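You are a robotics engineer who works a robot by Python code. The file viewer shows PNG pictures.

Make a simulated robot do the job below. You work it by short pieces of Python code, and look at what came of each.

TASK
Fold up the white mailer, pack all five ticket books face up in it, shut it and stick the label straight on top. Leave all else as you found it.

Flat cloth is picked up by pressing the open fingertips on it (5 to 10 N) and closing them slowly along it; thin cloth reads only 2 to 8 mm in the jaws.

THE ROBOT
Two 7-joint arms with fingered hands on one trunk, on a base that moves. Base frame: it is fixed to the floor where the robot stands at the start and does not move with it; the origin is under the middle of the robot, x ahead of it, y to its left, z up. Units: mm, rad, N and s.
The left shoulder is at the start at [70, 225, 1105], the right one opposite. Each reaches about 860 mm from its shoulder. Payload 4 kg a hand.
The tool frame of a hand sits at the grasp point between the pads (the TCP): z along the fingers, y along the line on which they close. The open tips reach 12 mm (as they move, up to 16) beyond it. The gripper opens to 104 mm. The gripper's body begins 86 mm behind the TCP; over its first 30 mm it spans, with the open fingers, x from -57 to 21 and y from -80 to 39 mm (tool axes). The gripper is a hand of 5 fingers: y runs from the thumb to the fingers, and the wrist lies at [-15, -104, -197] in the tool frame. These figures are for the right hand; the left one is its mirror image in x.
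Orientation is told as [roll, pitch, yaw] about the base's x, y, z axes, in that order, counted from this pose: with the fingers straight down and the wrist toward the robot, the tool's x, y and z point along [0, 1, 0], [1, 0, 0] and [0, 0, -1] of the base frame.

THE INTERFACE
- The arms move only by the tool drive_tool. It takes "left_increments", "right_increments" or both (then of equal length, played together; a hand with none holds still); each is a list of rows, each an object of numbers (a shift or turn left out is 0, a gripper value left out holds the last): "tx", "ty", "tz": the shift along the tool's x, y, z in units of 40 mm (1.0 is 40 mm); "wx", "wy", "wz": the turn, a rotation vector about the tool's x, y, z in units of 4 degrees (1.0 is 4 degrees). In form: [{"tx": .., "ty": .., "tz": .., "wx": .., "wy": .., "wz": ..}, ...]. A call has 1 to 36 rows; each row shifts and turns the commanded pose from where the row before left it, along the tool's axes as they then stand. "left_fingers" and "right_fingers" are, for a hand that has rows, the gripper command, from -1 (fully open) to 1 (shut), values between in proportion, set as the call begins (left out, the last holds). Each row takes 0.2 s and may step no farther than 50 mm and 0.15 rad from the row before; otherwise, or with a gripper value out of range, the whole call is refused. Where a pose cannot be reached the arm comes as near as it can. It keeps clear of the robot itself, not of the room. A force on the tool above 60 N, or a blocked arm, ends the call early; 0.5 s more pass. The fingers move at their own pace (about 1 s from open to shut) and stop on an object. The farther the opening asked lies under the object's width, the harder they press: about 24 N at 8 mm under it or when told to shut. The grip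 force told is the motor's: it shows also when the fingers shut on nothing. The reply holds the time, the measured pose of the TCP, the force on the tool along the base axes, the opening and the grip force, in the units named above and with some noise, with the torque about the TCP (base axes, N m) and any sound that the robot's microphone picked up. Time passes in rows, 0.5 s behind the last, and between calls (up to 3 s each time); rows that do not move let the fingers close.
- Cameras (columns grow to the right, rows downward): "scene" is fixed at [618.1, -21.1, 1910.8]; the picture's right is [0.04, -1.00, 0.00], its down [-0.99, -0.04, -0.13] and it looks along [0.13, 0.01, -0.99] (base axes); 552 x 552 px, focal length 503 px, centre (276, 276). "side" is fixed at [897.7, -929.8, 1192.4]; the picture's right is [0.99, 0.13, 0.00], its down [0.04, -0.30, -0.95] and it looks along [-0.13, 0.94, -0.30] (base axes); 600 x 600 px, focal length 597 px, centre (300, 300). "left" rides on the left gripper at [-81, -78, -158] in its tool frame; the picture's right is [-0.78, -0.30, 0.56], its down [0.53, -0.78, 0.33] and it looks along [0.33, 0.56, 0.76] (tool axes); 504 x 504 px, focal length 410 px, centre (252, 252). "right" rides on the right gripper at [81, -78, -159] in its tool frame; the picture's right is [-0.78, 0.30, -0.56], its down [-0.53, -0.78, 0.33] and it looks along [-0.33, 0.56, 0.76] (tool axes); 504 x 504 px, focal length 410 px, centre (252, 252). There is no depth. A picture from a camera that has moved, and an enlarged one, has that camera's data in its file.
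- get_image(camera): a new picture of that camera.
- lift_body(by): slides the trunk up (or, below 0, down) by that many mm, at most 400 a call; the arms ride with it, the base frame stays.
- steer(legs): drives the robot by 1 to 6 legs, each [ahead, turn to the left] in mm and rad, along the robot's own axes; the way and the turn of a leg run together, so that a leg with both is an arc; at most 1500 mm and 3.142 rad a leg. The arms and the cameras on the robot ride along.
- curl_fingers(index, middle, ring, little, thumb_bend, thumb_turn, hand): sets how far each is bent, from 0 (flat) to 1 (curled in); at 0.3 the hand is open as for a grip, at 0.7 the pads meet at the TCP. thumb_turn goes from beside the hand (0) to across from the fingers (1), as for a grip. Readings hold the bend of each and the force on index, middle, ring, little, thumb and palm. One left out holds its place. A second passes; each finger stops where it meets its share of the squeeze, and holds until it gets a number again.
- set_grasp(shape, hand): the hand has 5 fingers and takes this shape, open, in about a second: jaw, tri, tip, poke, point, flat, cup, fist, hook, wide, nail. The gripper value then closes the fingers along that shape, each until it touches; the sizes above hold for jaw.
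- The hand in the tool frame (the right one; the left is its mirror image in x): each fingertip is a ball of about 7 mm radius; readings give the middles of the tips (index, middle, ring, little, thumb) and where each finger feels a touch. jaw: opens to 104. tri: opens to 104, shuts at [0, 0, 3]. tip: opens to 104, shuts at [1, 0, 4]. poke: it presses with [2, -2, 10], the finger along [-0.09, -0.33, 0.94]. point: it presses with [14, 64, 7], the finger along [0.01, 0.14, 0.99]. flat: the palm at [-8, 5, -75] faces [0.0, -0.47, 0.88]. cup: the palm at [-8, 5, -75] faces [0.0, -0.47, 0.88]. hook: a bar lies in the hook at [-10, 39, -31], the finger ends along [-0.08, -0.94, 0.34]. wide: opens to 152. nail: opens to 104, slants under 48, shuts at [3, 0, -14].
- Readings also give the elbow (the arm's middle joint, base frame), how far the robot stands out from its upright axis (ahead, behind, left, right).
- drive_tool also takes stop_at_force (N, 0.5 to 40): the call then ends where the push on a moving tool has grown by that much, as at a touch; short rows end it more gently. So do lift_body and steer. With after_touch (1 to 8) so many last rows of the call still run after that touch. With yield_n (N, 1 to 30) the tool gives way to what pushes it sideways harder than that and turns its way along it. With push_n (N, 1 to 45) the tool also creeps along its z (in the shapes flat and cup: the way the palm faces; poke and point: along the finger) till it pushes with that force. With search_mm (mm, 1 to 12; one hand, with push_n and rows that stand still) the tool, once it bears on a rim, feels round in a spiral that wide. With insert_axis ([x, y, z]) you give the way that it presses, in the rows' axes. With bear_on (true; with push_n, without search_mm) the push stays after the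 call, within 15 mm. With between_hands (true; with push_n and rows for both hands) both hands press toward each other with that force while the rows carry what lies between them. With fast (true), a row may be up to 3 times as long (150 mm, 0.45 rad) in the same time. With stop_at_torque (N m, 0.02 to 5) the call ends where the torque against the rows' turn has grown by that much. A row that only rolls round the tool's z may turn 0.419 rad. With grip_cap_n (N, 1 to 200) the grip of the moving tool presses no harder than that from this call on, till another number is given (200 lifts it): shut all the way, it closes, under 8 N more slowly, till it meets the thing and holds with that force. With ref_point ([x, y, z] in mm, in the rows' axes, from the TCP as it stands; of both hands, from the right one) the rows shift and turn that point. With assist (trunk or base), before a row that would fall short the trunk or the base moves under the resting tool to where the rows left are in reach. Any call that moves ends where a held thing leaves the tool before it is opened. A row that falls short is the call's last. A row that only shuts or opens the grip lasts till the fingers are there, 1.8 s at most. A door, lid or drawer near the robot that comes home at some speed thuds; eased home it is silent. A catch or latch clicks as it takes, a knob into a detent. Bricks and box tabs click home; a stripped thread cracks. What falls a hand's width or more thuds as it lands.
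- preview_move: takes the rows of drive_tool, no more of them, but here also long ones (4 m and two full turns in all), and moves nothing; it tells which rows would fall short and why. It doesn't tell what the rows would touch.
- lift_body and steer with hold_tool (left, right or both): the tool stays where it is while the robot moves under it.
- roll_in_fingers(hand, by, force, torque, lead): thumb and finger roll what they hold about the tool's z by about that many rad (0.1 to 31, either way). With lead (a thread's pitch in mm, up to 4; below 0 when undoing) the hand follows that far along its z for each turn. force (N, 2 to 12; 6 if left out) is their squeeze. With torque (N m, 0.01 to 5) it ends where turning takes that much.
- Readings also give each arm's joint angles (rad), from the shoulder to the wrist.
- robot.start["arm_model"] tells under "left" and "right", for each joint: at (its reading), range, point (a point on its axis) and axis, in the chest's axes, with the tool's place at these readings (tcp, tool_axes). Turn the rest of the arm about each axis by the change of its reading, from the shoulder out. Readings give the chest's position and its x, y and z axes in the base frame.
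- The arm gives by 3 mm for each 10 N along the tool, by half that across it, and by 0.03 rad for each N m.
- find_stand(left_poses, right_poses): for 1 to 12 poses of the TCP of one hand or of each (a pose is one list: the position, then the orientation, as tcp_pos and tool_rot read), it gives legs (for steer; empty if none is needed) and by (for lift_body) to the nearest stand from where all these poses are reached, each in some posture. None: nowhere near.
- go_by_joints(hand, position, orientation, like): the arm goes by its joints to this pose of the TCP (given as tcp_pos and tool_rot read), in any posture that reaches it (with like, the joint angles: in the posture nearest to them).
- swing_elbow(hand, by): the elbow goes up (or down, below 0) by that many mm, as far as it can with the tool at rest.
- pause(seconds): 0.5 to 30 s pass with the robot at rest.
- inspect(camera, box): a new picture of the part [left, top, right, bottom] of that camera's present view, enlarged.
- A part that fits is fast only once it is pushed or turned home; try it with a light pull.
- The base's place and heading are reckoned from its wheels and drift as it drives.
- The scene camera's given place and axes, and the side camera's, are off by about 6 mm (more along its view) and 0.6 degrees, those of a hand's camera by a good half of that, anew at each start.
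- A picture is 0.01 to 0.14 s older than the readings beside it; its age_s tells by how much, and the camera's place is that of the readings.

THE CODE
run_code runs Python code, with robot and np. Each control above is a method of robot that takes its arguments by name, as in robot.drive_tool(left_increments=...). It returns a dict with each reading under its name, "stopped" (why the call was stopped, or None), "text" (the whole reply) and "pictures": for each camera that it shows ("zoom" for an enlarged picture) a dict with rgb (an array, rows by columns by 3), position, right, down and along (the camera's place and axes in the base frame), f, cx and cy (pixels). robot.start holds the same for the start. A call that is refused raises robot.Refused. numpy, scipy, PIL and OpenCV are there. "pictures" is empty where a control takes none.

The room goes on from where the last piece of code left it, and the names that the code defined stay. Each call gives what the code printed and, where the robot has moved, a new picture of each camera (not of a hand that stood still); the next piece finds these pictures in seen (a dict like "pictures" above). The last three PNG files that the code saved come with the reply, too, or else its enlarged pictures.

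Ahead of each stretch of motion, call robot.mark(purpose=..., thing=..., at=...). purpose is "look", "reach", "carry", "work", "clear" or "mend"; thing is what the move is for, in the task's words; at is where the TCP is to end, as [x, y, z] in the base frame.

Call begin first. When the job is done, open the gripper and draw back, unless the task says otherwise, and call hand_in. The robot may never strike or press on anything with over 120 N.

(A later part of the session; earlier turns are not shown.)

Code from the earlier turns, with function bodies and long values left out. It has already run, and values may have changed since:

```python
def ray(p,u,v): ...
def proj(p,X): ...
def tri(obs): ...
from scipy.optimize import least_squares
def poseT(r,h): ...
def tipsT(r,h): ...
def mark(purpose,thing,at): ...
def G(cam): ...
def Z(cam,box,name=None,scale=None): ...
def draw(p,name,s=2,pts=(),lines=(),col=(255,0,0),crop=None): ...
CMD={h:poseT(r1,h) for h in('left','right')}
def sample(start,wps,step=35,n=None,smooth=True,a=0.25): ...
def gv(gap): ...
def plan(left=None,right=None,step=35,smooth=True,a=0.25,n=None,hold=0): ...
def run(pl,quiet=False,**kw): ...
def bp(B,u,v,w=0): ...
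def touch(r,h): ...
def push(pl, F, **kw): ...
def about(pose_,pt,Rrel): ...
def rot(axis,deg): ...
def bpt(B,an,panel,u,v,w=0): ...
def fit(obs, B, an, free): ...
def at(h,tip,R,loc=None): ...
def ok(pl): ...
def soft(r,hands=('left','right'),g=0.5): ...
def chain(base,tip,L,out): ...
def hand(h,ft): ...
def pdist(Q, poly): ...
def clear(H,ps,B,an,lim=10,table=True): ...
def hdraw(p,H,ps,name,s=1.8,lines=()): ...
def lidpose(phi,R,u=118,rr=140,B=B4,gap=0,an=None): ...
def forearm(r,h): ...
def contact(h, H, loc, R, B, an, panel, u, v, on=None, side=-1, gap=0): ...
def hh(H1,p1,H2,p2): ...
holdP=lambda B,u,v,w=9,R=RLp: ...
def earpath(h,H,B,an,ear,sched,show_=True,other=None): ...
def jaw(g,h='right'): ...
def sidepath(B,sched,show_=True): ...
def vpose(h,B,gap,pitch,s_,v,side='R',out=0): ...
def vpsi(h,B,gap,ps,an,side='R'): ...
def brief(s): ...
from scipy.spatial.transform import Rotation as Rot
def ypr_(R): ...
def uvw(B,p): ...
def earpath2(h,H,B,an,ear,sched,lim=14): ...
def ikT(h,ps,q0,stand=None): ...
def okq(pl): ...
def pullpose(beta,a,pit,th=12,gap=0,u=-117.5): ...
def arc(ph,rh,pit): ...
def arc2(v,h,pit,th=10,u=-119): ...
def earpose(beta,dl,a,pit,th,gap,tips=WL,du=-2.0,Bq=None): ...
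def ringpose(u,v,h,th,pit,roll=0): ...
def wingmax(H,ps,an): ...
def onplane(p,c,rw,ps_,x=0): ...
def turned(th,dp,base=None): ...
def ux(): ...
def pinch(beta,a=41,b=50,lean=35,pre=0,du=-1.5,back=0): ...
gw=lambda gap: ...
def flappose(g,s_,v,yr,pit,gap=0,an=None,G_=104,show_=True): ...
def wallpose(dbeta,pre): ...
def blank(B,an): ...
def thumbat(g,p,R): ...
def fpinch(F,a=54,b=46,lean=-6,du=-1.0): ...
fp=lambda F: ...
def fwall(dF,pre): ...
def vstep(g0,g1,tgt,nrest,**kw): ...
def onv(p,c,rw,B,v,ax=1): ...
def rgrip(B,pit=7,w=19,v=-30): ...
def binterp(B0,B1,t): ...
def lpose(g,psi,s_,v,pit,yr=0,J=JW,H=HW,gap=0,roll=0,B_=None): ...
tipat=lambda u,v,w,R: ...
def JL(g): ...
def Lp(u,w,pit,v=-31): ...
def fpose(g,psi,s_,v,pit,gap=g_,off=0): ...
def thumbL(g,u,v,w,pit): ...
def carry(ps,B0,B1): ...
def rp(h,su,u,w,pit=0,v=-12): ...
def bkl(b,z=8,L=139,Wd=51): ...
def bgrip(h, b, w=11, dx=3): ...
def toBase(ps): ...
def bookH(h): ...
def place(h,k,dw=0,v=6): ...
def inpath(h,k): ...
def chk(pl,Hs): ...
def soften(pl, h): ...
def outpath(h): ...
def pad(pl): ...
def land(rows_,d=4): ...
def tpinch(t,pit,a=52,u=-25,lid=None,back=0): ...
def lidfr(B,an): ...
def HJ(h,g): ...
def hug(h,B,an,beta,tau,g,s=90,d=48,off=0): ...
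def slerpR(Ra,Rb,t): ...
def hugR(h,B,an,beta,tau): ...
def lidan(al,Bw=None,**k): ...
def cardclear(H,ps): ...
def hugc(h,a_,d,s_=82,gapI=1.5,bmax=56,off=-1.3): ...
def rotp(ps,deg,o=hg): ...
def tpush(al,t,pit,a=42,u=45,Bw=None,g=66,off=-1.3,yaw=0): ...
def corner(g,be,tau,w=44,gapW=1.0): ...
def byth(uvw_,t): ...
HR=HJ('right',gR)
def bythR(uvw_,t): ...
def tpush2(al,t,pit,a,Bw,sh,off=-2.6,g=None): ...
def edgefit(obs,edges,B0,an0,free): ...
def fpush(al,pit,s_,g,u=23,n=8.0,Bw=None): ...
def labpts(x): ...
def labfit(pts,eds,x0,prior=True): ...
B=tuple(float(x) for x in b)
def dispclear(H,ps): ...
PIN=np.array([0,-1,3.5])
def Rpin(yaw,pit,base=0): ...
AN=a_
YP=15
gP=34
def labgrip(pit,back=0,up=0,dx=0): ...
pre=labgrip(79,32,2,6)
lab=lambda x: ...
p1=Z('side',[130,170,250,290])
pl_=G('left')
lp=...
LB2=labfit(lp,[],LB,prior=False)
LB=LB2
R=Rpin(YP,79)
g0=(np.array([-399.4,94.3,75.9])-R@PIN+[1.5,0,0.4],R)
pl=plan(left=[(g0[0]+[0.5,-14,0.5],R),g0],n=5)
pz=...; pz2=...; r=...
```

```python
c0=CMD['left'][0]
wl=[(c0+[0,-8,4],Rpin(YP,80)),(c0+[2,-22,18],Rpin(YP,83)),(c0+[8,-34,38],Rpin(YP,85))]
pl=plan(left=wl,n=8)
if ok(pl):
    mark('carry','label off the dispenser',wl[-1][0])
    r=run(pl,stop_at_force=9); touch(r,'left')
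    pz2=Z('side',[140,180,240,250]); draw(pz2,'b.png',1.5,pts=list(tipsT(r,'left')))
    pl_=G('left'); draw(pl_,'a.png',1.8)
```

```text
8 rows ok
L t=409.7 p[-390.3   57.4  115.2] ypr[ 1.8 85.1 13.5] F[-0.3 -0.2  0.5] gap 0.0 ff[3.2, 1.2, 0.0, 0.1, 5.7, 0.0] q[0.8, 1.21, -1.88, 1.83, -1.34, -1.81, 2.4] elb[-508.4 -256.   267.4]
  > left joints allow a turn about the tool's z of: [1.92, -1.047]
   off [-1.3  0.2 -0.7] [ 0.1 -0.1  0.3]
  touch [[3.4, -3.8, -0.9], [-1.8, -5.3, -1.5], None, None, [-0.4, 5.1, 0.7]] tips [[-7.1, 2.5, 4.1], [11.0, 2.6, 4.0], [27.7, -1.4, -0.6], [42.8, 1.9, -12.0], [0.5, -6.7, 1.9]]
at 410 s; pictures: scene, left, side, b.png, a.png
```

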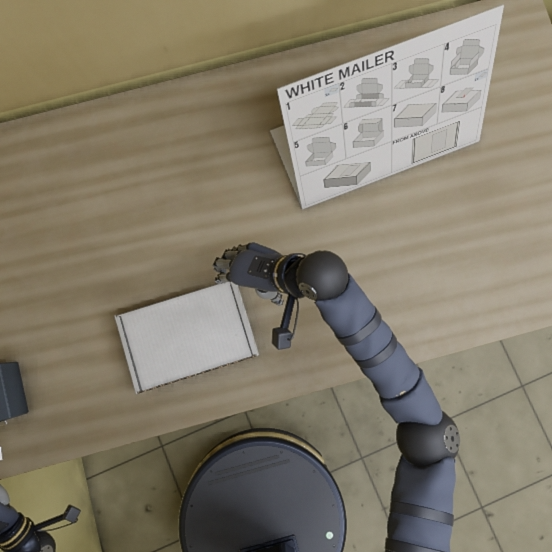

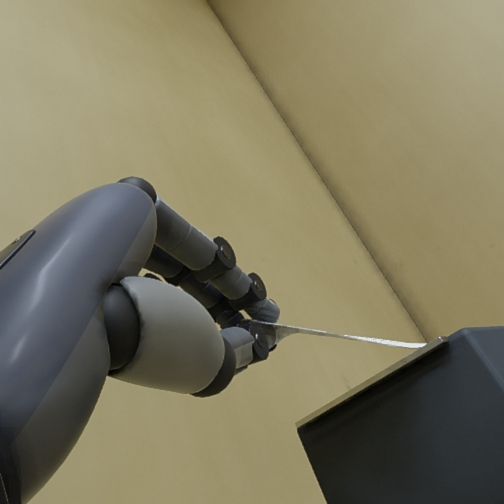

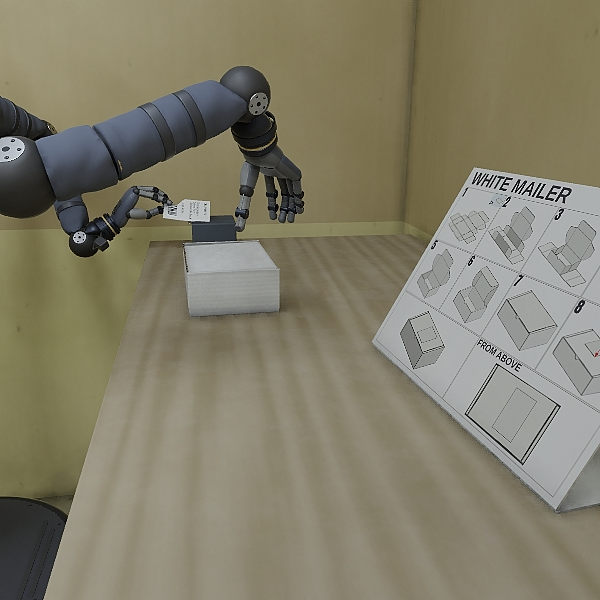

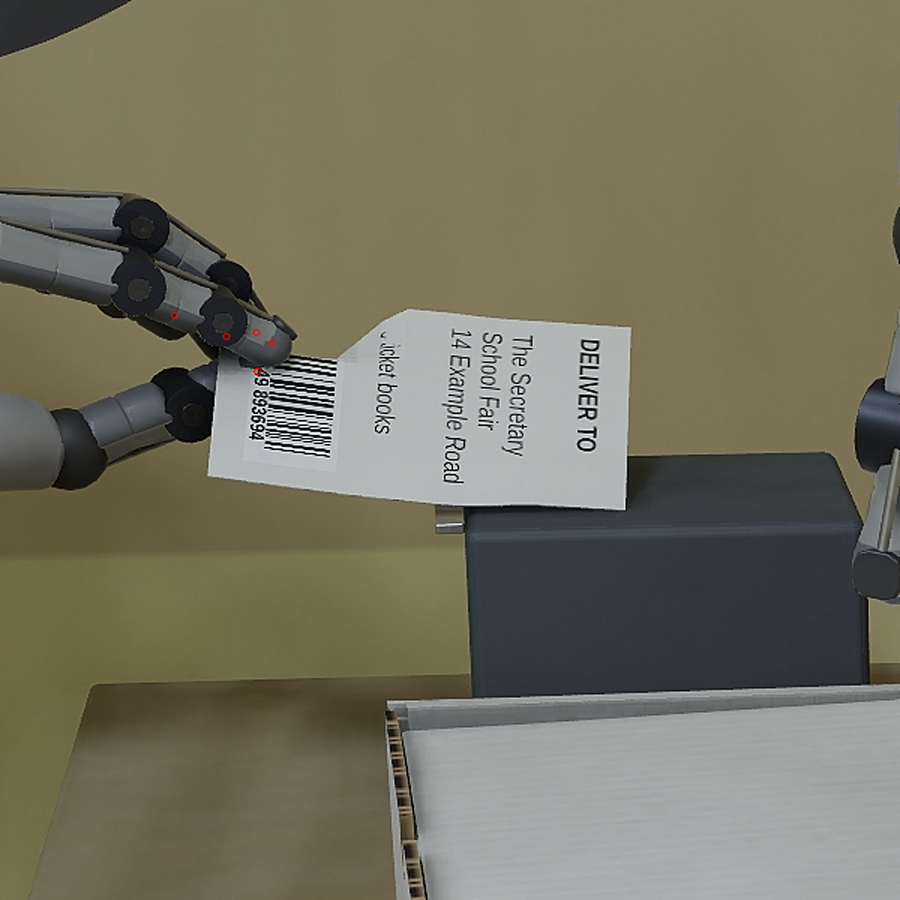

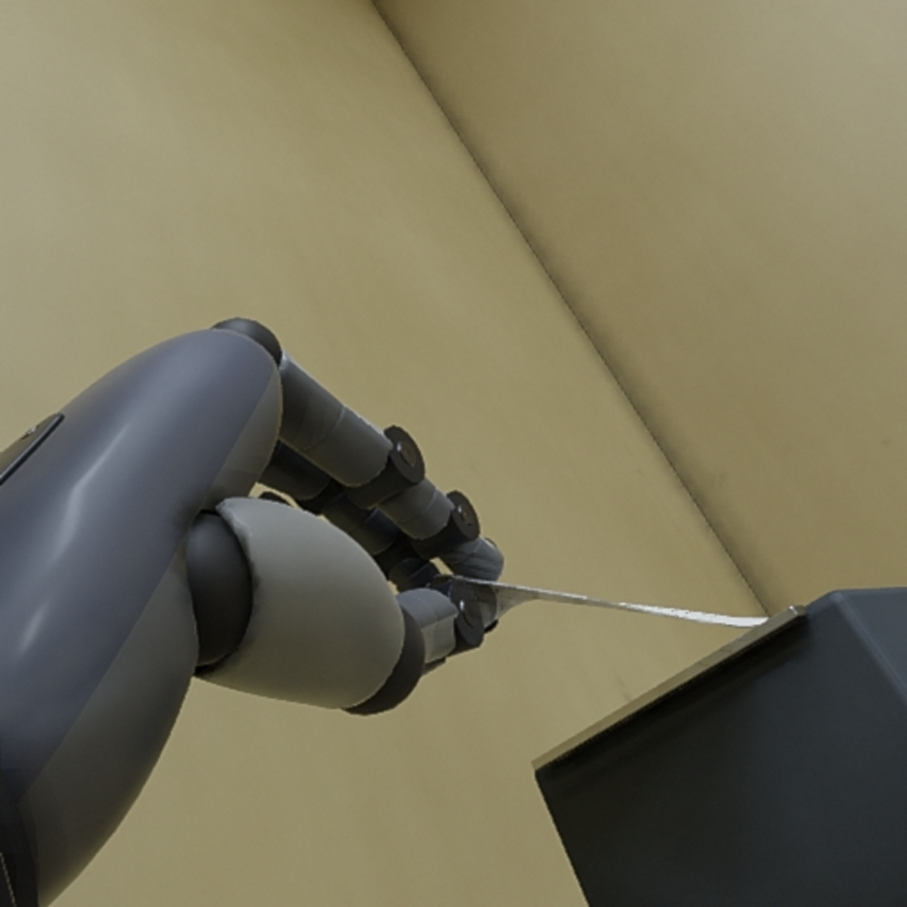

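```python
pz2=Z('side',[155,188,219,232]); draw(pz2,'b.png',1.5)
pz=Z('left',[210,280,330,400]); draw(pz,'a.png',1.7)
pz3=Z('left',[230,240,460,420]); draw(pz3,'c.png',1.7)
print(r['text'])
```

```text
time: 409.7
left_tcp_pos: [372.2, 524.4, 965.2]
left_tool_rot: [0.235, -1.485, 0.333]
left_ft_force: [-0.3, 0.2, 0.5]
left_moment: [0.0, 0.01, 0.01]
left_finger_gap: 0.0
left_gripper_force: 7.1
left_shape: jaw
left_bend: [0.71, 0.71, 0.72, 0.72, 0.69, 1.0]
left_finger forces: [3.2, 1.2, 0.0, 0.1, 5.7, 0.0]
left_fingertips: [[-7.1, 2.5, 4.1], [11.0, 2.6, 4.0], [27.7, -1.4, -0.6], [42.8, 1.9, -12.0], [0.5, -6.7, 1.9]]
left_touch: [[-3.7, -1.3, 3.2], [9.2, -2.7, 2.5], -, -, [0.1, -1.6, 2.6]]
left_joint angles: [0.801, 1.211, -1.881, 1.834, -1.34, -1.808, 2.405]
left_elbow: [34.1, 544.5, 1117.4]
right_tcp_pos: [705.4, 25.2, 1019.2]
right_tool_rot: [0.144, -0.001, 1.204]
right_ft_force: [0.8, 0.2, 0.0]
right_moment: [0.0, -0.01, 0.01]
right_finger_gap: 94.2
right_gripper_force: 0.1
right_shape: jaw
right_bend: [0.33, 0.32, 0.32, 0.31, 0.34, 0.98]
right_finger forces: [0.0, 0.0, 0.1, 0.0, 0.0, 0.0]
right_fingertips: [[5.7, 55.9, 3.5], [-10.9, 56.9, 3.4], [-27.5, 56.7, -0.1], [-42.7, 56.3, -18.9], [0.3, -58.4, 2.5]]
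right_joint angles: [1.162, 0.527, -0.771, 1.19, 1.398, -1.403, -0.408]
right_elbow: [473.2, -264.8, 1116.1]
left joints allow a turn about the tool's z of: [1.92, -1.047]
trunk travel left (down, up): [-712.0, 228.0]
robot x, y, heading: [32.0, -3.0, 0.294]
stands out: [731.0, 270.0, 599.0, 458.0]
chest position: [32.5, -4.4, 1216.9]
chest axes: [[0.9559, 0.2935, -0.0001], [-0.2935, 0.9559, -0.0001], [0.0001, 0.0001, 1.0]]
at 410 s; pictures: b.png, a.png, c.png
```

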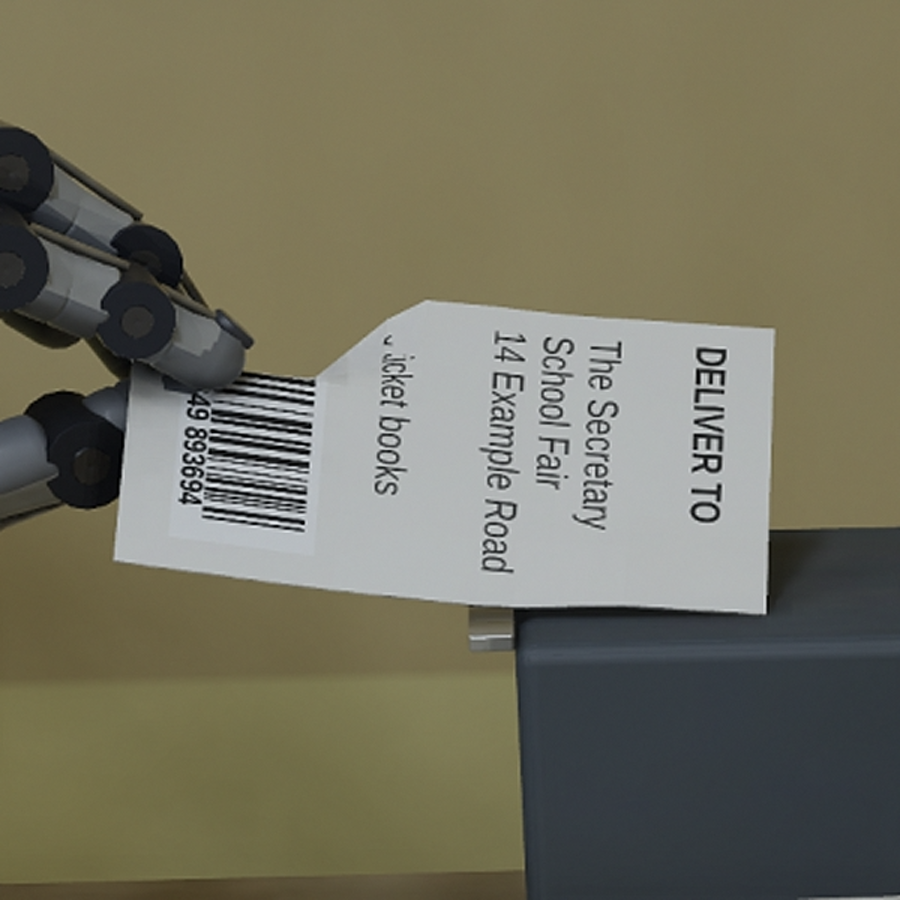

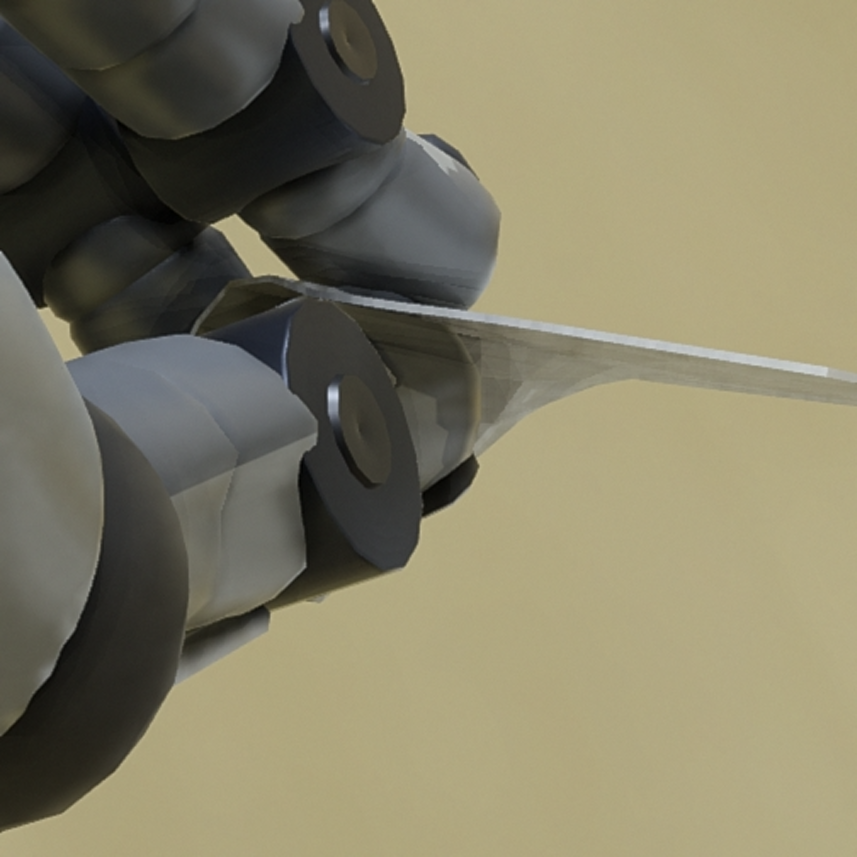

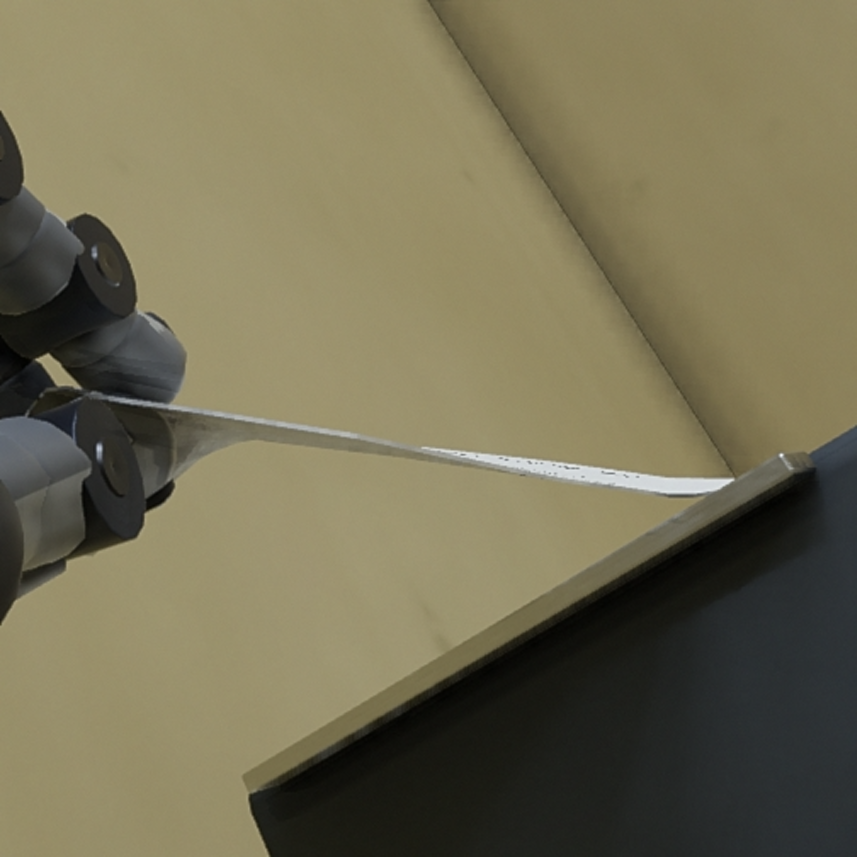

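```python
LW,LL=75.,114.
LP={'NR':(LW/2,0,0),'NL':(-LW/2,0,0),'FR':(LW/2,LL,0),'FL':(-LW/2,LL,0),'NC':(-LW/6,0,0),'ML':(-LW/2,LL/2,0),'MR':(LW/2,LL/2,0)}
def l6(x): return np.array(x[:3]),Rot.from_euler('ZXY',x[3:6],degrees=True).as_matrix()
def lfit(pts,eds,x0,plane=()):
    def res(x):
        o_,R=l6(x);P={n:o_+R@np.array(v) for n,v in LP.items()};o=[]
        for p,c,rw,n in pts: o+=list((proj(p,P[n])[0]-[c,rw])*np.linalg.norm(P[n]-p['position'])/p['f'])
        for p,c,rw,n0,n1 in eds:
            oo,d=ray(p,c,rw);n=np.cross(d,P[n1]-P[n0]);o.append((P[n0]-oo)@n/np.linalg.norm(n))
        for q_ in plane: o.append((q_-o_)@R[:,2])
        return np.array(o)
    s_=least_squares(res,x0,loss='soft_l1'); print('label near-end centre, yaw, pitch, roll',s_.x.round(1),s_.fun.round(1)); return s_.x
pm=poseT(r,'left'); tI=pm[0]+pm[1]@np.array([-3.7,-1.3,3.2])
x=lfit([(pz2,113/1.5,560/1.5,'NR'),(pz2,776/1.5,329/1.5,'FL'),(pz,828/1.7,372/1.7,'NR')],
       [(pz2,428/1.5,300/1.5,'NL','FL'),(pz2,130/1.5,380/1.5,'NR','NL'),(pz2,440/1.5,602/1.5,'NR','FR'),(pz2,770/1.5,500/1.5,'FR','FL'),(pz,400/1.7,303/1.7,'NR','NL'),(pz3,560/1.7,479/1.7,'NR','FR')],[-378,48,105,0,-8,35],plane=[tI])
o_,Rl=l6(x); LH=(pm[1].T@(o_-pm[0]),pm[1].T@Rl); print(LH[0].round(1),LH[1].round(2), 'index contact in label',Rl.T@(tI-o_))
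lab6=lambda o_,R:[np.array([o_+R@np.array(LP[n]) for n in('NR','FR','FL','NL','NR')])]
draw(pz2,'b.png',1.5,lines=lab6(o_,Rl)); draw(pz3,'c.png',1.7,lines=lab6(o_,Rl))
```

```text
label near-end centre, yaw, pitch, roll [-376.6   47.9  108.5    1.2   -7.8   36.4] [ 0.2  0.5 -0.4  1.2 -0.1  0.4 -0.8 -0.  -0.7  0.  -0.8 -0.4 -0.8]
[-10.8  -7.5 -12.2] [[-0.8 -0.2 -0.6]
 [-0.6 -0.1  0.8]
 [-0.2  1.  -0.1]] index contact in label [-12.7  12.8  -0.8]
at 410 s; pictures: b.png, c.png
```

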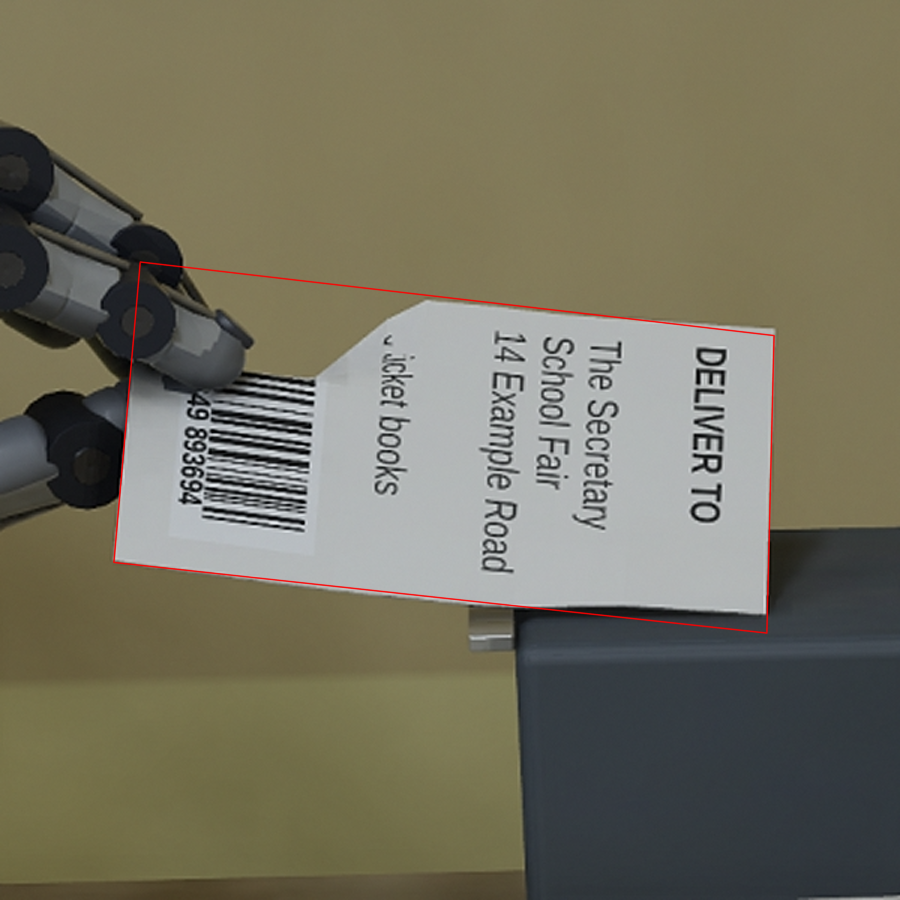

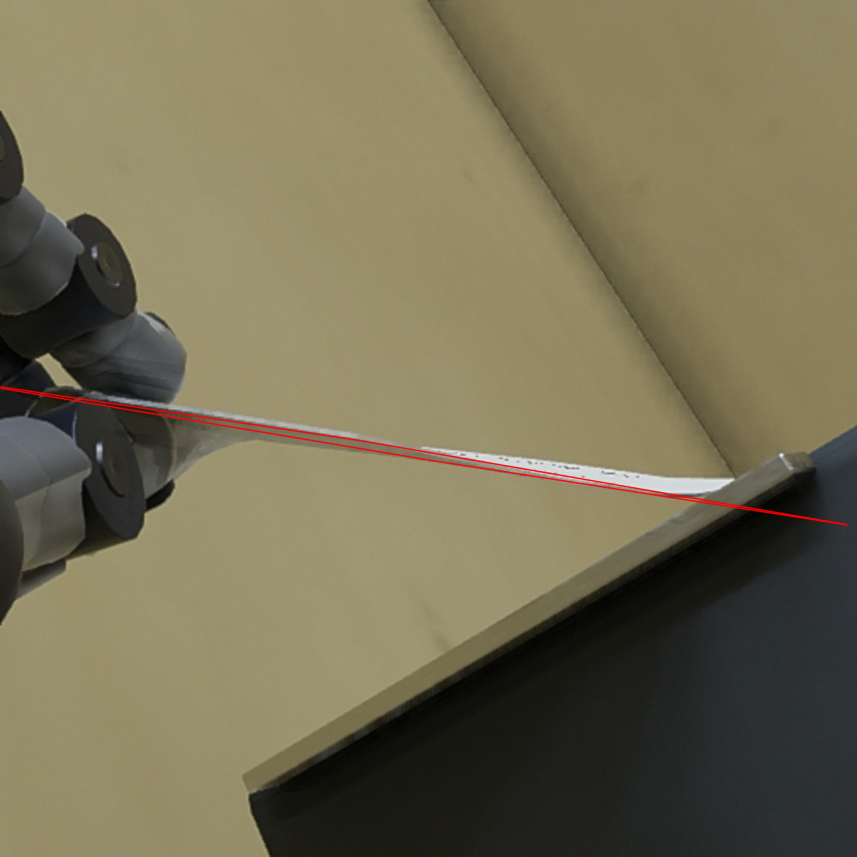

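```python
Hl=hand('left',r['left_fingertips']); UL=18.; VF=59.
def lidz(v): return 80.0-(77.5-v)*np.tan(np.radians(1.5))
def labpose(phi,hz,u=UL,vf=VF,roll=0,dyaw=0):
    Rl=Rot.from_euler('ZXY',[B[2]+dyaw,-phi,roll],degrees=True).as_matrix(); far=bp(B,u,vf,lidz(vf)+hz); o_=far-Rl@[0,LL,0]
    R=Rl@LH[1].T; return (o_-R@LH[0],R)
for phi in(12,16,20,24,28):
    ps=labpose(phi,0); q,ep,er,mg,el=ikT('left',ps,np.array([0.4,0.1,-1.1,1.6,-1.6,-1.2,1.7])); w_=ps[0]+ps[1]@[15,-104,-197]
    print(phi,uvw(B,ps[0]).round(),[c[:3] for c in clear(Hl,ps,B,AN,25) if c[1][0]!='e'][:3],'wr',w_.round(),q.round(1),round(mg,2),el.round(),'cam',(ps[0]+ps[1]@[-92,-88,-172]).round())
```

```text
12 [  2. -44. 100.] [(-1.0, 'F', 'T2'), (0.5, 'lid', 'L3'), (1.2, 'tuck', 'L3')] wr [147. -60.  69.] [ 0.4 -0.2 -1.   1.2 -1.6 -1.6  2.1] 0.17 [-115. -227.   77.] cam [212.   6. 130.]
16 [  2. -43. 107.] [(7.6, 'F', 'L3'), (9.3, 'lid', 'R3'), (10.0, 'tuck', 'L3')] wr [147. -60.  90.] [ 0.4 -0.2 -1.   1.3 -1.6 -1.6  2. ] 0.17 [-115. -227.   78.] cam [212.  10. 147.]
20 [  2. -40. 114.] [(16.2, 'F', 'L3'), (17.1, 'lid', 'R3'), (19.0, 'tuck', 'L3')] wr [147. -59. 112.] [ 0.4 -0.2 -1.   1.3 -1.5 -1.6  1.9] 0.16 [-114. -224.   79.] cam [212.  15. 163.]
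24 [  2. -38. 121.] [(24.8, 'lid', 'R3')] wr [147. -56. 133.] [ 0.4 -0.2 -1.   1.4 -1.4 -1.6  1.8] 0.16 [-112. -220.   82.] cam [211.  22. 179.]
28 [  2. -35. 128.] [] wr [147. -51. 153.] [ 0.4 -0.3 -1.   1.4 -1.4 -1.6  1.7] 0.15 [-109. -214.   85.] cam [211.  29. 194.]
at 410 s; pictures: none, as the robot has not moved
```

```python
hv=labpose(24,16); Ra=CMD['left'][1]; c0=CMD['left'][0]
wl=[(c0+[6,-4,26],slerpR(Ra,hv[1],0.08)),(np.array([-290,62,162.]),slerpR(Ra,hv[1],0.35)),(np.array([-130,100,168.]),slerpR(Ra,hv[1],0.75)),(hv[0]+[-40,-6,18],slerpR(Ra,hv[1],0.97)),hv]
pL=sample(CMD['left'],wl,step=32); q=np.array(r['left_joint angles']); pmR=poseT(r,'right')
def labworld(ps): return ps[0]+ps[1]@LH[0],ps[1]@LH[1]
for p in pL:
    q,ep,er,mg,el=ikT('left',p,q); L_=lab6(*labworld(p))[0]
    print(p[0].round(),'label low',L_[L_[:,2].argmin()].round(),[c[:3] for c in clear(Hl,p,B,AN,40) if c[1][0]!='e'][:1],dispclear(Hl,p)[0],hh(Hl,p,HR,pmR)[0],q.round(1),el.round())
pl={'left':pL}; ok(pl)
```

```text
[-388.   55.  127.] label low [-346.  156.   83.] [] 59 502 [-0.2  1.1 -0.6  1.9 -1.6 -1.4  2.4] [-494. -370.  203.]
[-384.   53.  141.] label low [-341.  154.   96.] [] 70 494 [-0.3  1.1 -0.5  1.9 -1.6 -1.3  2.3] [-490. -385.  198.]
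[-373.   54.  148.] label low [-330.  154.  104.] [] 76 480 [-0.3  1.  -0.4  2.  -1.6 -1.2  2.3] [-482. -393.  187.]
[-348.   56.  155.] label low [-305.  156.  111.] [] 80 455 [-0.3  0.9 -0.4  2.1 -1.6 -1.2  2.1] [-461. -399.  161.]
[-316.   59.  160.] label low [-272.  159.  116.] [] 84 425 [-0.3  0.8 -0.4  2.1 -1.5 -1.1  2. ] [-430. -401.  128.]
[-287.   62.  162.] label low [-242.  162.  118.] [] 93 399 [-0.2  0.6 -0.4  2.2 -1.5 -1.1  1.9] [-397. -398.  100.]
[-260.   67.  164.] label low [-215.  167.  120.] [] 99 370 [-0.2  0.5 -0.4  2.2 -1.5 -1.1  1.8] [-367. -390.   80.]
[-233.   73.  165.] label low [-187.  172.  122.] [] 110 340 [-0.1  0.4 -0.5  2.2 -1.5 -1.1  1.7] [-338. -378.   65.]
[-207.   79.  166.] label low [-160.  179.  123.] [] 125 310 [-0.1  0.3 -0.6  2.1 -1.5 -1.1  1.6] [-311. -363.   54.]
[-180.   87.  167.] label low [-133.  186.  124.] [] 141 280 [-0.   0.3 -0.6  2.1 -1.5 -1.2  1.6] [-285. -346.   47.]
[-153.   94.  168.] label low [-106.  193.  125.] [] 160 251 [ 0.   0.2 -0.7  2.1 -1.5 -1.2  1.6] [-260. -328.   43.]
[-127.  101.  168.] label low [-79. 200. 125.] [] 181 224 [ 0.1  0.1 -0.7  2.  -1.5 -1.3  1.5] [-236. -310.   42.]
[-100.  108.  167.] label low [-52. 207. 125.] [] 203 200 [ 0.1  0.1 -0.8  2.  -1.5 -1.3  1.5] [-216. -293.   43.]
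[-73. 116. 165.] label low [-25. 215. 123.] [] 226 177 [ 0.2  0.  -0.8  1.9 -1.5 -1.4  1.5] [-195. -276.   47.]
[-47. 124. 163.] label low [  2. 223. 121.] [] 249 157 [ 0.3 -0.1 -0.8  1.8 -1.5 -1.4  1.6] [-175. -260.   53.]
[-21. 131. 159.] label low [ 28. 230. 117.] [] 272 140 [ 0.3 -0.1 -0.9  1.7 -1.5 -1.5  1.6] [-156. -245.   60.]
[  4. 136. 155.] label low [ 53. 235. 114.] [] 294 128 [ 0.3 -0.2 -0.9  1.6 -1.5 -1.5  1.6] [-137. -232.   69.]
[ 23. 139. 149.] label low [ 72. 238. 107.] [] 311 126 [ 0.4 -0.2 -0.9  1.5 -1.5 -1.6  1.7] [-125. -225.   75.]
[ 36. 141. 142.] label low [ 85. 240. 100.] [] 322 128 [ 0.4 -0.2 -1.   1.5 -1.4 -1.6  1.7] [-116. -220.   80.]
[ 45. 142. 137.] label low [ 94. 241.  96.] [] 330 130 [ 0.4 -0.2 -1.   1.4 -1.4 -1.6  1.7] [-111. -217.   84.]
20 rows ok
at 410 s; pictures: scene, side
```

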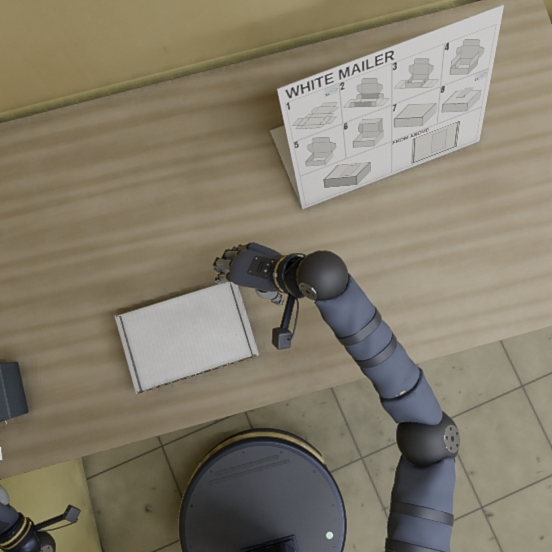

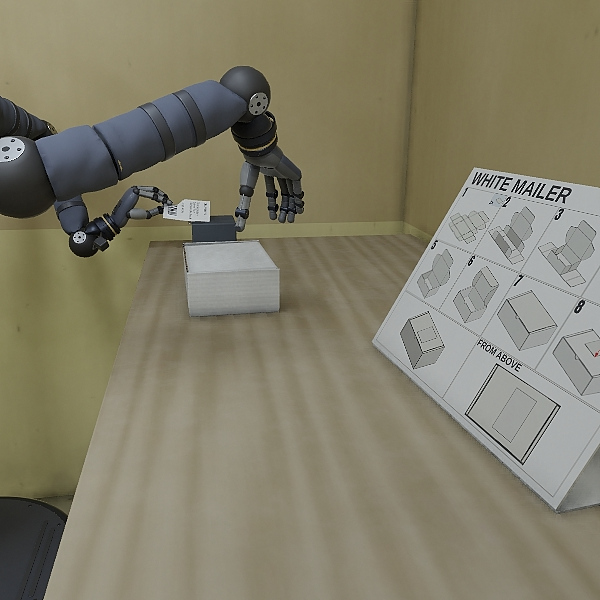

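```python
hv=labpose(22,32)
wl=[(c0+[6,-4,28],slerpR(Ra,hv[1],0.08)),(np.array([-290,62,168.]),slerpR(Ra,hv[1],0.35)),(np.array([-130,100,174.]),slerpR(Ra,hv[1],0.75)),(hv[0]+[-45,-8,13],slerpR(Ra,hv[1],0.97)),hv]
pl={'left':sample(CMD['left'],wl,step=32)}
if ok(pl):
    mark('carry','label over the lid of the white mailer',hv[0])
    r=run(pl); touch(r,'left'); pm=poseT(r,'left'); Lw=lab6(*labworld(pm))
    p1=Z('side',[170,180,300,310]); draw(p1,'a.png',1.5,lines=Lw)
    p2=Z('scene',[110,270,270,430]); draw(p2,'b.png',1.6,lines=Lw)
    pl_=G('left'); draw(pl_,'c.png',1.8,lines=Lw)
```

```text
20 rows ok
L t=414.1 p[ 43.8 140.1 149.8] ypr[ 69.2  49.6 -44.5] F[-0.7 -0.2  0. ] gap 0.0 ff[3.2, 1.2, 0.0, 0.1, 5.2, 0.0] q[0.74, -0.11, -1.34, 1.43, -1.02, -1.97, 1.87] elb[-150.9 -126.2  129.9]
  > left joints allow a turn about the tool's z of: [4.712, -0.175]
   off [-0.8 -0.7  0.3] [-0.  -0.1  0.1]
  touch [[4.9, -3.3, -0.3], [-1.9, -5.3, -0.5], None, None, [0.1, 4.7, 1.0]] tips [[-7.1, 2.5, 4.1], [11.0, 2.6, 4.0], [27.7, -1.4, -0.6], [42.8, 1.9, -12.0], [-0.5, -5.5, 2.0]]
at 414 s; pictures: scene, left, side, a.png, b.png, c.png
```

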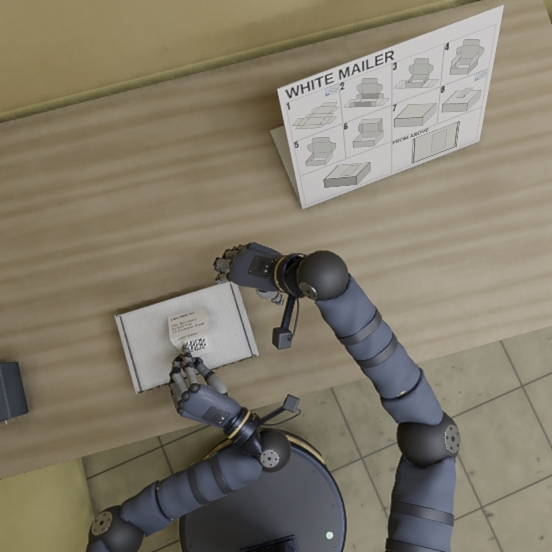

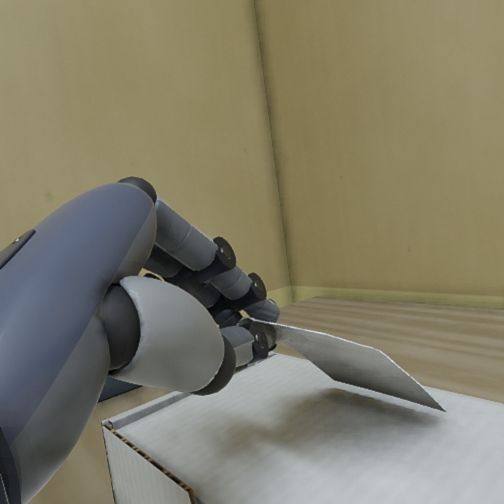

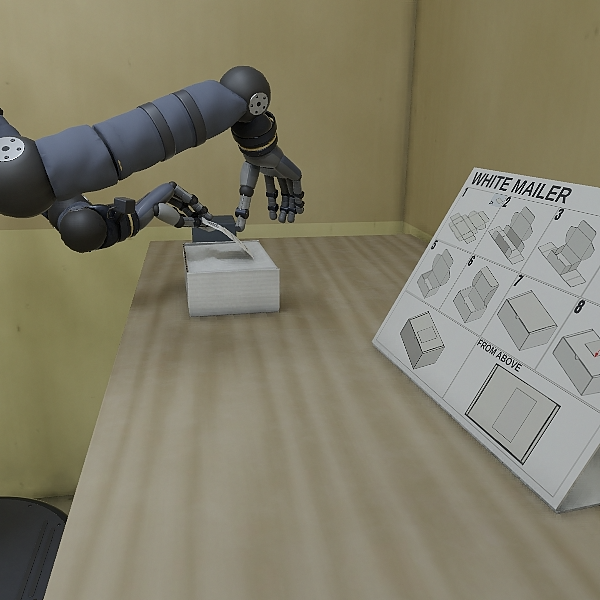

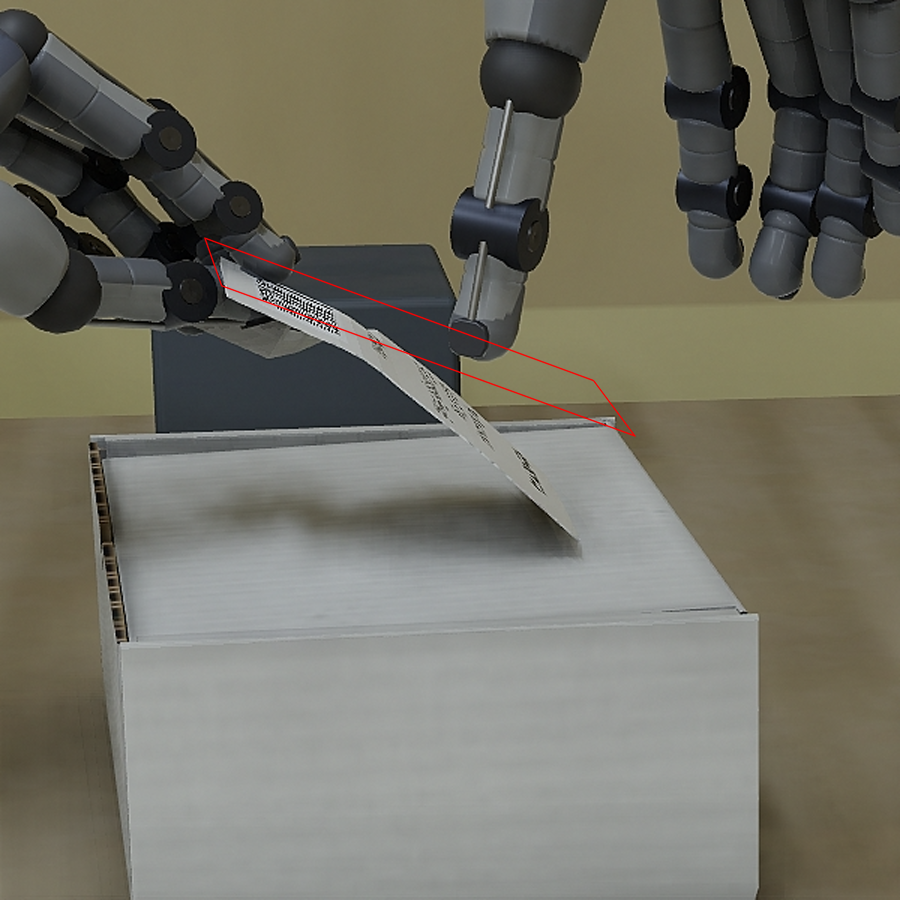

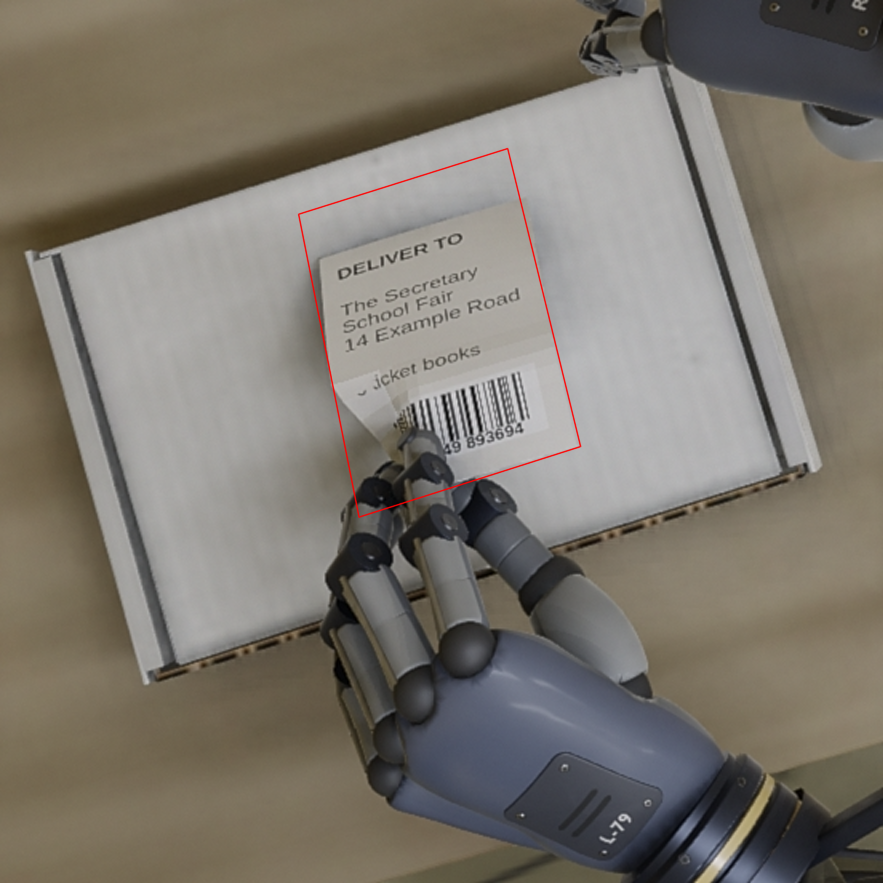

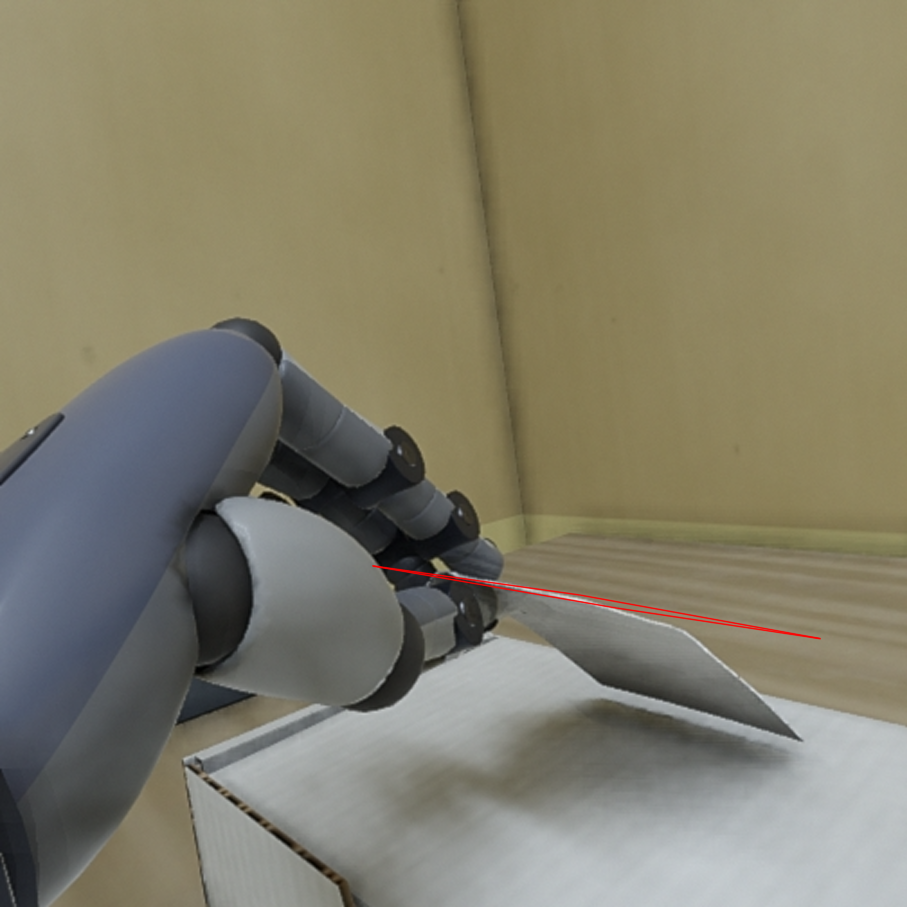

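```python
pr=G('right')
pts={'FR':[(p1,579/1.5,541/1.5),(p2,523/1.6,199/1.6),(pl_,802/1.8,741/1.8)],'FL':[(p2,320/1.6,258/1.6),(pl_,603/1.8,684/1.8)],
     'NR':[(p1,225/1.5,297/1.5),(p2,578/1.6,446/1.6)],'H1R':[(p1,365/1.5,360/1.5),(pl_,684/1.8,631/1.8)]}
for n,o in pts.items(): X,e=tri(o); print(n,uvw(B,X).round(1),e.round(1))
pz=Z('side',[185,205,265,275]); draw(pz,'a.png',1.5); pz2=Z('scene',[155,300,225,370]); draw(pz2,'b.png',1.6); draw(pr,'c.png',1.8,lines=Lw)
```

```text
FR [52.2 43.6 84.4] [0.8 0.9 1.1]
FL [-21.6  44.8  86.6] [0.9 0.9]
NR [ 53.5 -46.7 151.6] [0.1 0.1]
H1R [ 54.2 -11.4 135.1] [0.8 0.8]
at 414 s; pictures: a.png, b.png, c.png
```

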